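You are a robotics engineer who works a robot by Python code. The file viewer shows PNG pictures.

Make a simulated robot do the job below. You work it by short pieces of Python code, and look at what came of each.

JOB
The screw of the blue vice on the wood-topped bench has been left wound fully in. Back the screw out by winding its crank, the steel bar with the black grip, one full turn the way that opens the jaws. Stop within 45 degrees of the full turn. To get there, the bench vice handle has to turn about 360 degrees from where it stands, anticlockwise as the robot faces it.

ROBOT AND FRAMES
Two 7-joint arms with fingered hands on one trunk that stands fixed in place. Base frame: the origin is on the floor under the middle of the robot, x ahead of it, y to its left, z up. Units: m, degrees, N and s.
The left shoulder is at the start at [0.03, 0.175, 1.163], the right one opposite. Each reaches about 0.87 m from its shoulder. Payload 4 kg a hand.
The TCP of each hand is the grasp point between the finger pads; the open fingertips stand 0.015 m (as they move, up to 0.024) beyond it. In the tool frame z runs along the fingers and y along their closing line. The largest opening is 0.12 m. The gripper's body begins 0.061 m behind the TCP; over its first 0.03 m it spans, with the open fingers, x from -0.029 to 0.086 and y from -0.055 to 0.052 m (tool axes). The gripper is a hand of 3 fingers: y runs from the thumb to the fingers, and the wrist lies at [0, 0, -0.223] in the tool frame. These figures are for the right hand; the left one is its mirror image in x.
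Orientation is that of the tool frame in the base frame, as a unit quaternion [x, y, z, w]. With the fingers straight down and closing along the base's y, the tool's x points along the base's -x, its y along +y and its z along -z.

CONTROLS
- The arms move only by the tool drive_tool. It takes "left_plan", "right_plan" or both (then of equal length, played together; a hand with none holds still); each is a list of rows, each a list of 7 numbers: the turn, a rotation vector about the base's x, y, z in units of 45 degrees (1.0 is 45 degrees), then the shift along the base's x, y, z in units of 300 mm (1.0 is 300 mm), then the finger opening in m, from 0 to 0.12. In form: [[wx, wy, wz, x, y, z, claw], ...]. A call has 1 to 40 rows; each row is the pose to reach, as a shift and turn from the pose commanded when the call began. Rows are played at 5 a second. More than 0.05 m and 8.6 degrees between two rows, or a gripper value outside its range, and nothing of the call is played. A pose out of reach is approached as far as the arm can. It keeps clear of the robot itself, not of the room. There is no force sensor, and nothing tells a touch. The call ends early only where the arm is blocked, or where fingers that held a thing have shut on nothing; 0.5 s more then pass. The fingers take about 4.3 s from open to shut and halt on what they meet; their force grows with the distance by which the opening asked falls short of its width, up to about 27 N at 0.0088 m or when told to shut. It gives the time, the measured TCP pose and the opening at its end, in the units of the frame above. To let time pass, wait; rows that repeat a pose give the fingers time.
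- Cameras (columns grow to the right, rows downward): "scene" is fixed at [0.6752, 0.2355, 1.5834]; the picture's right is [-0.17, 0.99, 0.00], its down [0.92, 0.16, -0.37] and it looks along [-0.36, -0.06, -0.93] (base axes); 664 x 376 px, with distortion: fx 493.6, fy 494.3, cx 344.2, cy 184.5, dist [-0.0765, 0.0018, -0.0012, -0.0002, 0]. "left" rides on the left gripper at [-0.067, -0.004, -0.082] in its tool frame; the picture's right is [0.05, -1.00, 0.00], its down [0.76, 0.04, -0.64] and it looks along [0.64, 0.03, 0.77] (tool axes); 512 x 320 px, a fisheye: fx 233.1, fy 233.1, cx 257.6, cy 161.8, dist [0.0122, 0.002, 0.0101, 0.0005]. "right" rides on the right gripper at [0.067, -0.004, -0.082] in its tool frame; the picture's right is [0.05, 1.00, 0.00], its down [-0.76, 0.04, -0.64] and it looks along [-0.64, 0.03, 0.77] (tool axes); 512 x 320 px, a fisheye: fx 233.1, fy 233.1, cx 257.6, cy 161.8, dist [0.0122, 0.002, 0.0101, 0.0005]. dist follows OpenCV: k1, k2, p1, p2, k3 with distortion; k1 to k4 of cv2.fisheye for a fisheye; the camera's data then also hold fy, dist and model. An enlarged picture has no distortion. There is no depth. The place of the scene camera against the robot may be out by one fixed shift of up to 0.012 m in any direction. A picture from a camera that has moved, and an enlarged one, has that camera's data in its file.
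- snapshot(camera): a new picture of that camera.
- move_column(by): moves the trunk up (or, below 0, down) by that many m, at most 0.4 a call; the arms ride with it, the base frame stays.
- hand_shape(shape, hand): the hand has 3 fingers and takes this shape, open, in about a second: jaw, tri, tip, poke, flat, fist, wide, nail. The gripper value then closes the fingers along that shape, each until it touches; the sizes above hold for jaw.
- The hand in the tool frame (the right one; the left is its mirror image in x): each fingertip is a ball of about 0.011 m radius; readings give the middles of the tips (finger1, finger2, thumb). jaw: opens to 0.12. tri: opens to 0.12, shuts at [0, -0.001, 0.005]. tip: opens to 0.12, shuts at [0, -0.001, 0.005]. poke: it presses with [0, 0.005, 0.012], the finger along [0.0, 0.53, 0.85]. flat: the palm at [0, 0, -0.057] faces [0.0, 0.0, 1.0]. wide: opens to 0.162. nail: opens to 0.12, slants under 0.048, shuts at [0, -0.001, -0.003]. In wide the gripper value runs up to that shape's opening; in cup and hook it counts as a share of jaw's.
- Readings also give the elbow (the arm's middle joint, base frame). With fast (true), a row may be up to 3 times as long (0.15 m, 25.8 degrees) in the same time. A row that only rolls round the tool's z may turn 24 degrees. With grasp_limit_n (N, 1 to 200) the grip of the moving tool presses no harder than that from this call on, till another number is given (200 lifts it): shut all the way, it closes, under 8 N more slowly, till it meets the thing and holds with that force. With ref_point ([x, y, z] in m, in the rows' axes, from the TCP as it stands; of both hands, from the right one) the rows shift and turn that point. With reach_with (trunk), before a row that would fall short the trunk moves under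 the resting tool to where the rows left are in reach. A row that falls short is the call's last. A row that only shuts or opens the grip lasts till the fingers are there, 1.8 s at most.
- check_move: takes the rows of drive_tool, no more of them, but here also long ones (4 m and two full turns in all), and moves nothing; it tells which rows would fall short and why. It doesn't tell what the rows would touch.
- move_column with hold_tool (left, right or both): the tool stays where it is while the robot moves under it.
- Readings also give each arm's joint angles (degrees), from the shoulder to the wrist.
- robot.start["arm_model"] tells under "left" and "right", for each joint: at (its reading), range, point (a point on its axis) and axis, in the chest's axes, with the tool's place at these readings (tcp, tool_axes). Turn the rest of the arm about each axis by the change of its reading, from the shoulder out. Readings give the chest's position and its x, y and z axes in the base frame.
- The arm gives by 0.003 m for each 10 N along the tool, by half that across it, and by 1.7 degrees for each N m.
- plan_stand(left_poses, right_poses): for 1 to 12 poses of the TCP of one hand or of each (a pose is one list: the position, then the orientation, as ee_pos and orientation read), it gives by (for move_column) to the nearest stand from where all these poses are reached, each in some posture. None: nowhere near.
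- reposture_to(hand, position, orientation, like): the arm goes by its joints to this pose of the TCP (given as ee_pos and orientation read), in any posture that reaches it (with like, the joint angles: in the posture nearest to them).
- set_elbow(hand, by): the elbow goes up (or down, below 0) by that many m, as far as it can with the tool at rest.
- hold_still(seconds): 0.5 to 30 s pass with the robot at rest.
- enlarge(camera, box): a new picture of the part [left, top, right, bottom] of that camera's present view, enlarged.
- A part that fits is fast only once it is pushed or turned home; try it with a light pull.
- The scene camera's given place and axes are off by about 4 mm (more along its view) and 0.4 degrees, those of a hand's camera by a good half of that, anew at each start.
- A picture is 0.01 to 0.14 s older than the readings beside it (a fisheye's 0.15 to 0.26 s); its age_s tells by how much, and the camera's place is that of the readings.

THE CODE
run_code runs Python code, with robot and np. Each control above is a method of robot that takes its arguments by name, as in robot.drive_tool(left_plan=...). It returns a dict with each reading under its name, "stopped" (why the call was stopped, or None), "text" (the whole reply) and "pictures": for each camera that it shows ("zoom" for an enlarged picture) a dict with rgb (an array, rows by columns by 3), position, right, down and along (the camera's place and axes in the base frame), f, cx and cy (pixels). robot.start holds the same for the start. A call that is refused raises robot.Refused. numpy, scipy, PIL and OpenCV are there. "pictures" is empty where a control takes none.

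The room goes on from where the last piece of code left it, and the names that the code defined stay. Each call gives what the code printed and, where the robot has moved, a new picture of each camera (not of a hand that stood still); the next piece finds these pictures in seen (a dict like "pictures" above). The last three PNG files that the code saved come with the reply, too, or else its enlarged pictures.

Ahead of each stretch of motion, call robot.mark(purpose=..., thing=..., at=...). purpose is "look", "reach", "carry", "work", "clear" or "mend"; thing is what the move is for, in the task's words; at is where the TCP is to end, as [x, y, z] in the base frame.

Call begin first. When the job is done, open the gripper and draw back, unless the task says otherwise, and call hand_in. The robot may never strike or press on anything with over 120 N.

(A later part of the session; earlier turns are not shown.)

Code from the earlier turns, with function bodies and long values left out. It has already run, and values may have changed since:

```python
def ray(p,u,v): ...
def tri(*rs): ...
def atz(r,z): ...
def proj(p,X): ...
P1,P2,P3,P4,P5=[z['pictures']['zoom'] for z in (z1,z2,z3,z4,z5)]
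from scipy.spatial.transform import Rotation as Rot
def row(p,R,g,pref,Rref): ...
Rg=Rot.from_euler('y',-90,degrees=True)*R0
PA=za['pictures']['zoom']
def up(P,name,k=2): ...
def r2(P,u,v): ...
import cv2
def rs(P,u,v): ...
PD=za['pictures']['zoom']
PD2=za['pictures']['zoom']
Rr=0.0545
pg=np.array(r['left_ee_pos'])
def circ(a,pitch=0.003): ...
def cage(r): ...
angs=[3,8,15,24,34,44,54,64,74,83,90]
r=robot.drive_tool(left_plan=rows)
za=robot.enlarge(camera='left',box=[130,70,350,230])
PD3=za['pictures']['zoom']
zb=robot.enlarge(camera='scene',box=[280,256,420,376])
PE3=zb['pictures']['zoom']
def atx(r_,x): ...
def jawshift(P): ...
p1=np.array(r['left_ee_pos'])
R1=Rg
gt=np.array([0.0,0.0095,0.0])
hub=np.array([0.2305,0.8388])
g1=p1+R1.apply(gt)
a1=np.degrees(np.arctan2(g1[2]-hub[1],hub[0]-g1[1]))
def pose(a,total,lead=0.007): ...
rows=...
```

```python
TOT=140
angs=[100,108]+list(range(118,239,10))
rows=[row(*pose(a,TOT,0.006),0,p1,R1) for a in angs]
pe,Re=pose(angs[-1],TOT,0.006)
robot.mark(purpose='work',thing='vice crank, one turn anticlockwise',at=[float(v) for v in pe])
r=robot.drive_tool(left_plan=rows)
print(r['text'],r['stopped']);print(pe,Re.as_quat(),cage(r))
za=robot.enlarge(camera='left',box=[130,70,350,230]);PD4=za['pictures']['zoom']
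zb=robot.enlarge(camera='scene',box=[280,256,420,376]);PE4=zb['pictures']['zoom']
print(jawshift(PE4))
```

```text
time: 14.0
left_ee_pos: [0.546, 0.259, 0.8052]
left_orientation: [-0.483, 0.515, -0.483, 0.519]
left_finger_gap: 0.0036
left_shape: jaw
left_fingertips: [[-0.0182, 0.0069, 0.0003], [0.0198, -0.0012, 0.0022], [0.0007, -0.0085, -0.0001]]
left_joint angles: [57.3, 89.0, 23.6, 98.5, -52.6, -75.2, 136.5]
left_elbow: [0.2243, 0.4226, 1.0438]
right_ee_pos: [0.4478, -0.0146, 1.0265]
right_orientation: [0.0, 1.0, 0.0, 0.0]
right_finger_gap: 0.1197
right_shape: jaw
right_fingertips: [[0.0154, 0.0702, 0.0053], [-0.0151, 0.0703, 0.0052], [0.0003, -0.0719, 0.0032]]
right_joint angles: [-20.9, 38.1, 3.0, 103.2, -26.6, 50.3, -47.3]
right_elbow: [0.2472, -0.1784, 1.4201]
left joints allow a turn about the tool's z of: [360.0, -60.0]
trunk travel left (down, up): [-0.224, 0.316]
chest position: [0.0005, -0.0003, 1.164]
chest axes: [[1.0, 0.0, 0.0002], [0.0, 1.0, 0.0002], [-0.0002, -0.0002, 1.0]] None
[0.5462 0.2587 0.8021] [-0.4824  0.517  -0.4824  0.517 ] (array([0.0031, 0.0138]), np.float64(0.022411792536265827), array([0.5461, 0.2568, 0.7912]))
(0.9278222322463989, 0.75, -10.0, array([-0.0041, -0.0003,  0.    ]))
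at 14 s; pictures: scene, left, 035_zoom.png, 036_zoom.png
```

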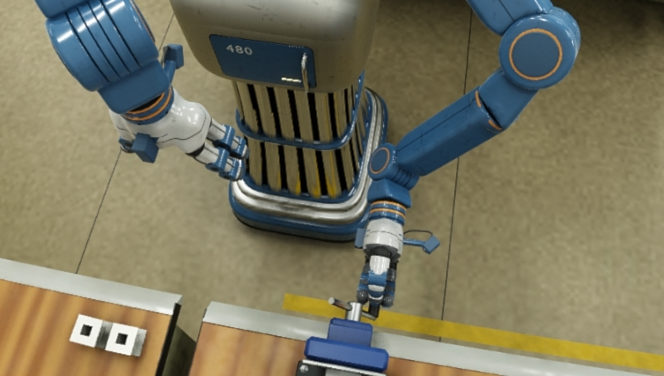

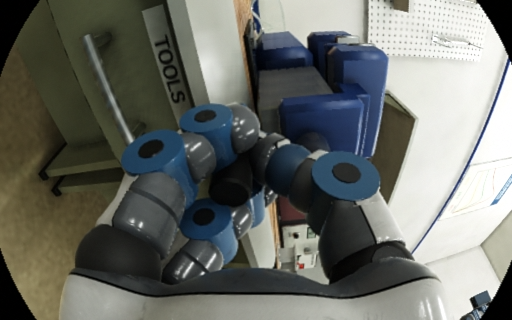

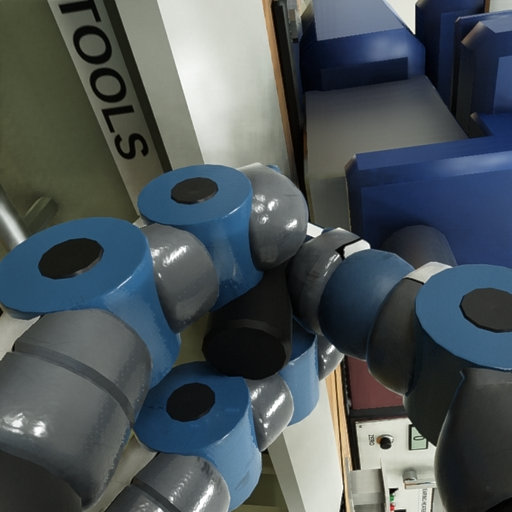

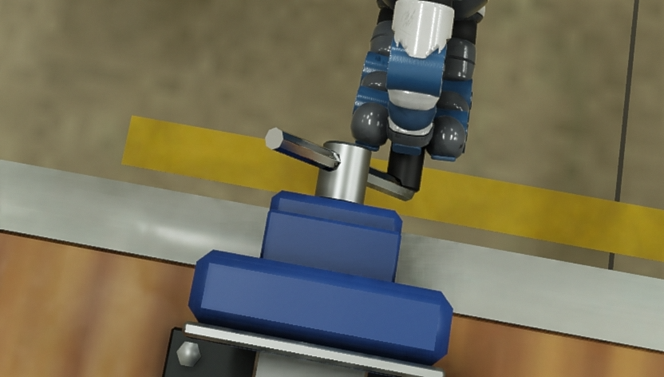

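```python
angs=[243,251]+list(range(261,352,10))+[358,362]
rows=[row(*pose(a,TOT,0.006),0,pe,Re) for a in angs]
c=robot.check_move(left_plan=rows);print(c['text'])
if 'every row is in reach' in c['text']:
    pe,Re=pose(angs[-1],TOT,0.006)
    robot.mark(purpose='work',thing='vice crank, one turn anticlockwise',at=[float(v) for v in pe])
    r=robot.drive_tool(left_plan=rows)
    print(r['text'],r['stopped']);print(pe,Re.as_quat(),cage(r))
    za=robot.enlarge(camera='left',box=[130,70,350,230]);PD5=za['pictures']['zoom']
    zb=robot.enlarge(camera='scene',box=[280,256,420,376]);PE5=zb['pictures']['zoom']
    print(jawshift(PE5))
```

```text
every row is in reach
left fingertips at the last pose, as now bent (base frame): [[0.544, 0.19, 0.828], [0.545, 0.173, 0.863], [0.543, 0.191, 0.852]]
time: 17.2
left_ee_pos: [0.5432, 0.1841, 0.8456]
left_orientation: [0.666, -0.238, 0.665, -0.237]
left_finger_gap: 0.0036
left_shape: jaw
left_fingertips: [[-0.0193, 0.0086, 0.0025], [0.0176, 0.0003, 0.0018], [-0.0002, -0.0064, -0.0006]]
left_joint angles: [67.6, 99.7, 41.7, 109.4, -53.5, -65.8, 165.1]
left_elbow: [0.1749, 0.4207, 0.9821]
right_ee_pos: [0.4484, -0.0144, 1.0259]
right_orientation: [0.0, 1.0, 0.0, -0.001]
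right_finger_gap: 0.1197
right_shape: jaw
right_fingertips: [[0.0154, 0.0702, 0.0053], [-0.0151, 0.0703, 0.0052], [0.0003, -0.0719, 0.0032]]
right_joint angles: [-21.0, 37.8, 3.1, 103.1, -26.5, 50.7, -47.4]
right_elbow: [0.2467, -0.181, 1.4185]
left joints allow a turn about the tool's z of: [360.0, -20.0]
trunk travel left (down, up): [-0.224, 0.316]
chest position: [0.0008, 0.0002, 1.1622]
chest axes: [[1.0, 0.0, -0.0006], [0.0, 1.0, -0.0002], [0.0006, 0.0002, 1.0]] None
[0.5441 0.1834 0.8467] [-0.666   0.2376 -0.666   0.2376] (array([0.0017, 0.0156]), np.float64(0.02211557092545148), array([0.5432, 0.1709, 0.837 ]))
(0.9318342804908752, 1.5, -14.75, array([-0.006 , -0.0002,  0.    ]))
at 17 s; pictures: scene, left, 040_zoom.png, 041_zoom.png
```

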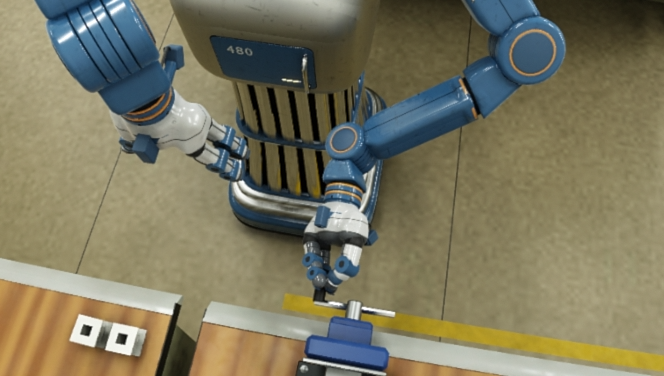

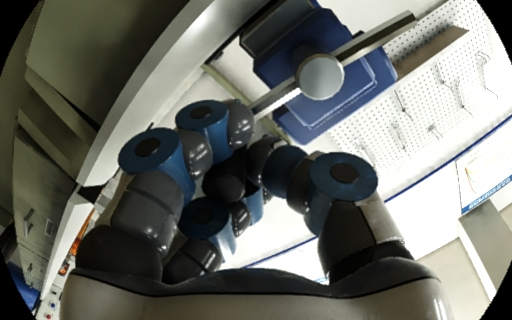

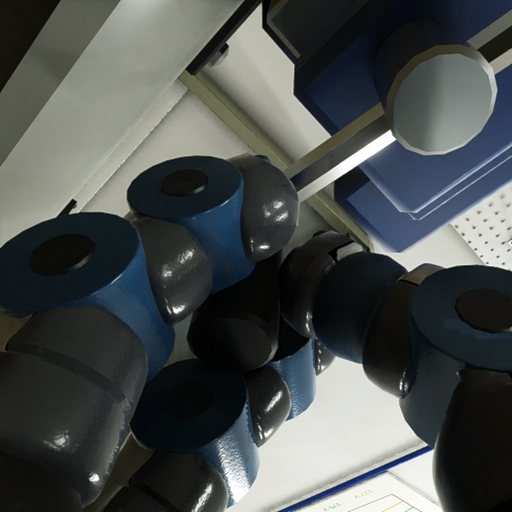

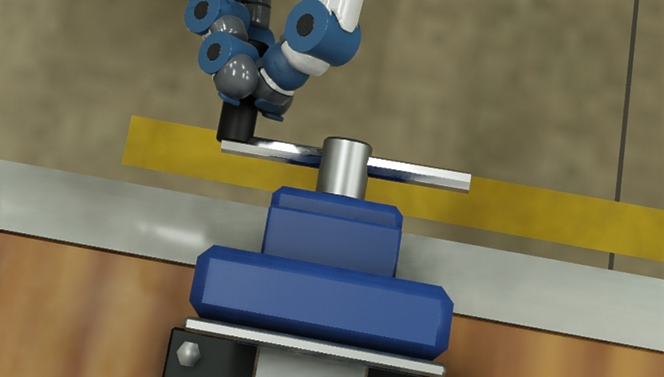

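```python
back=np.array([-0.085,0,0.0])
robot.mark(purpose='clear',thing='black grip of the vice crank',at=[float(v) for v in pe+back])
r=robot.drive_tool(left_plan=[[0,0,0,0,0,0,0.05]])
print(r['left_fingertips'],r['left_finger_gap'],r['stopped'])
T=np.array(r['left_fingertips'])
if T[0,1]>0.028 and T[1,1]>0.028:
    N=7;rows=[]
    for i in range(1,N+1):
        t=i/N;s=0.3*t+0.7*(3*t*t-2*t**3)
        rows.append([0,0,0,*map(float,back*s/0.3),0.05+0.03*t])
    c=robot.check_move(left_plan=rows);print(c['text'])
    r=robot.drive_tool(left_plan=rows)
    print(r['text'],r['stopped'])
za=robot.enlarge(camera='left',box=[190,10,370,150]);PD6=za['pictures']['zoom']
zb=robot.enlarge(camera='scene',box=[280,256,420,376]);PE6=zb['pictures']['zoom']
print(jawshift(PE6))
```

```text
[[-0.0145, 0.0361, 0.005], [0.0148, 0.0365, 0.0053], [0.0002, -0.0368, 0.0032]] 0.05 None
every row is in reach
left fingertips at the last pose, as now bent (base frame): [[0.463, 0.166, 0.812], [0.463, 0.147, 0.835], [0.461, 0.213, 0.87]]
time: 20.5
left_ee_pos: [0.4573, 0.1858, 0.8457]
left_orientation: [0.666, -0.238, 0.666, -0.238]
left_finger_gap: 0.0799
left_shape: jaw
left_fingertips: [[-0.0148, 0.0504, 0.0053], [0.0152, 0.05, 0.0045], [0.0002, -0.0521, 0.0031]]
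left_joint angles: [76.9, 98.7, 33.1, 121.4, -61.5, -71.9, 162.0]
left_elbow: [0.1237, 0.4401, 0.9792]
right_ee_pos: [0.4482, -0.0143, 1.0263]
right_orientation: [0.0, 1.0, 0.0, 0.0]
right_finger_gap: 0.1197
right_shape: jaw
right_fingertips: [[0.0154, 0.0702, 0.0053], [-0.0151, 0.0703, 0.0052], [0.0003, -0.0719, 0.0032]]
right_joint angles: [-21.0, 37.8, 3.1, 103.0, -26.5, 50.7, -47.4]
right_elbow: [0.2467, -0.181, 1.4185]
left joints allow a turn about the tool's z of: [360.0, -20.0]
trunk travel left (down, up): [-0.224, 0.316]
chest position: [0.0004, 0.0001, 1.1624]
chest axes: [[1.0, 0.0, -0.0003], [0.0, 1.0, -0.0001], [0.0003, 0.0001, 1.0]] None
(0.9314578771591187, 1.5, -14.75, array([-0.006 , -0.0002,  0.    ]))
at 20 s; pictures: scene, left, 046_zoom.png, 047_zoom.png
```

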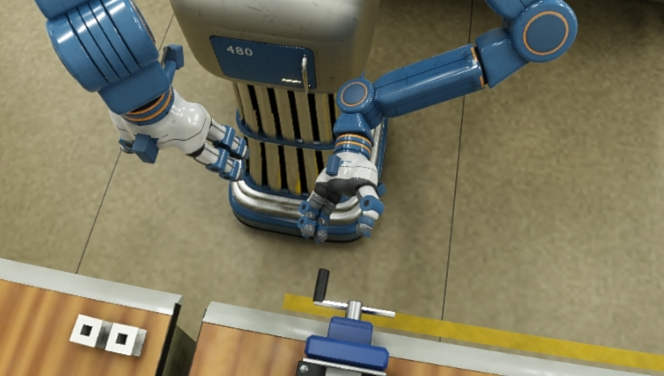

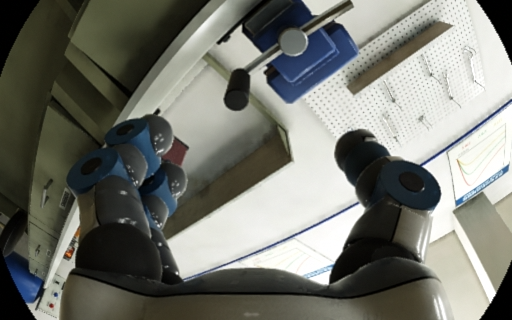

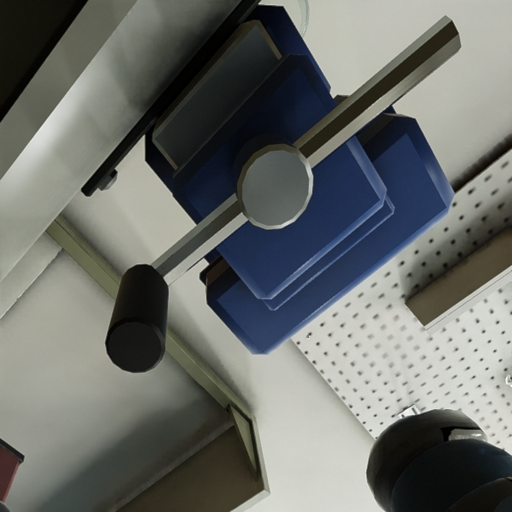

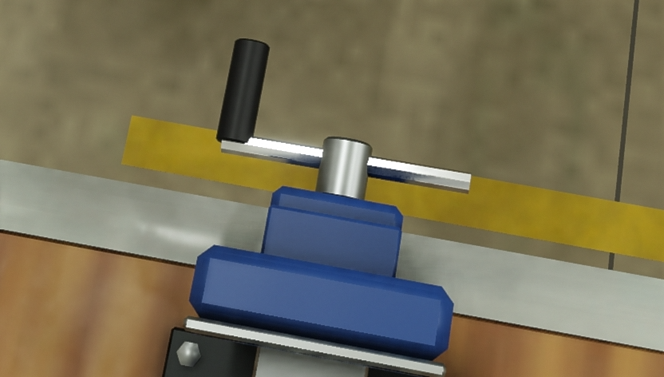

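```python
def ang(A,B):return np.degrees(np.arctan2(A[2]-B[2],B[1]-A[1]))
print('start',ang(atx(r2(PA,775,572),0.581),atx(r2(PA,160,605),0.581)))
print('end',ang(atx(ray(PD6,160,274),0.575),atx(ray(PD6,452,32),0.575)))
```

```text
start 0.09790559515714542
end -4.189880327423445
at 20 s; pictures: none, as the robot has not moved
```

Request:
hand_in()

```text
Handed in.
```

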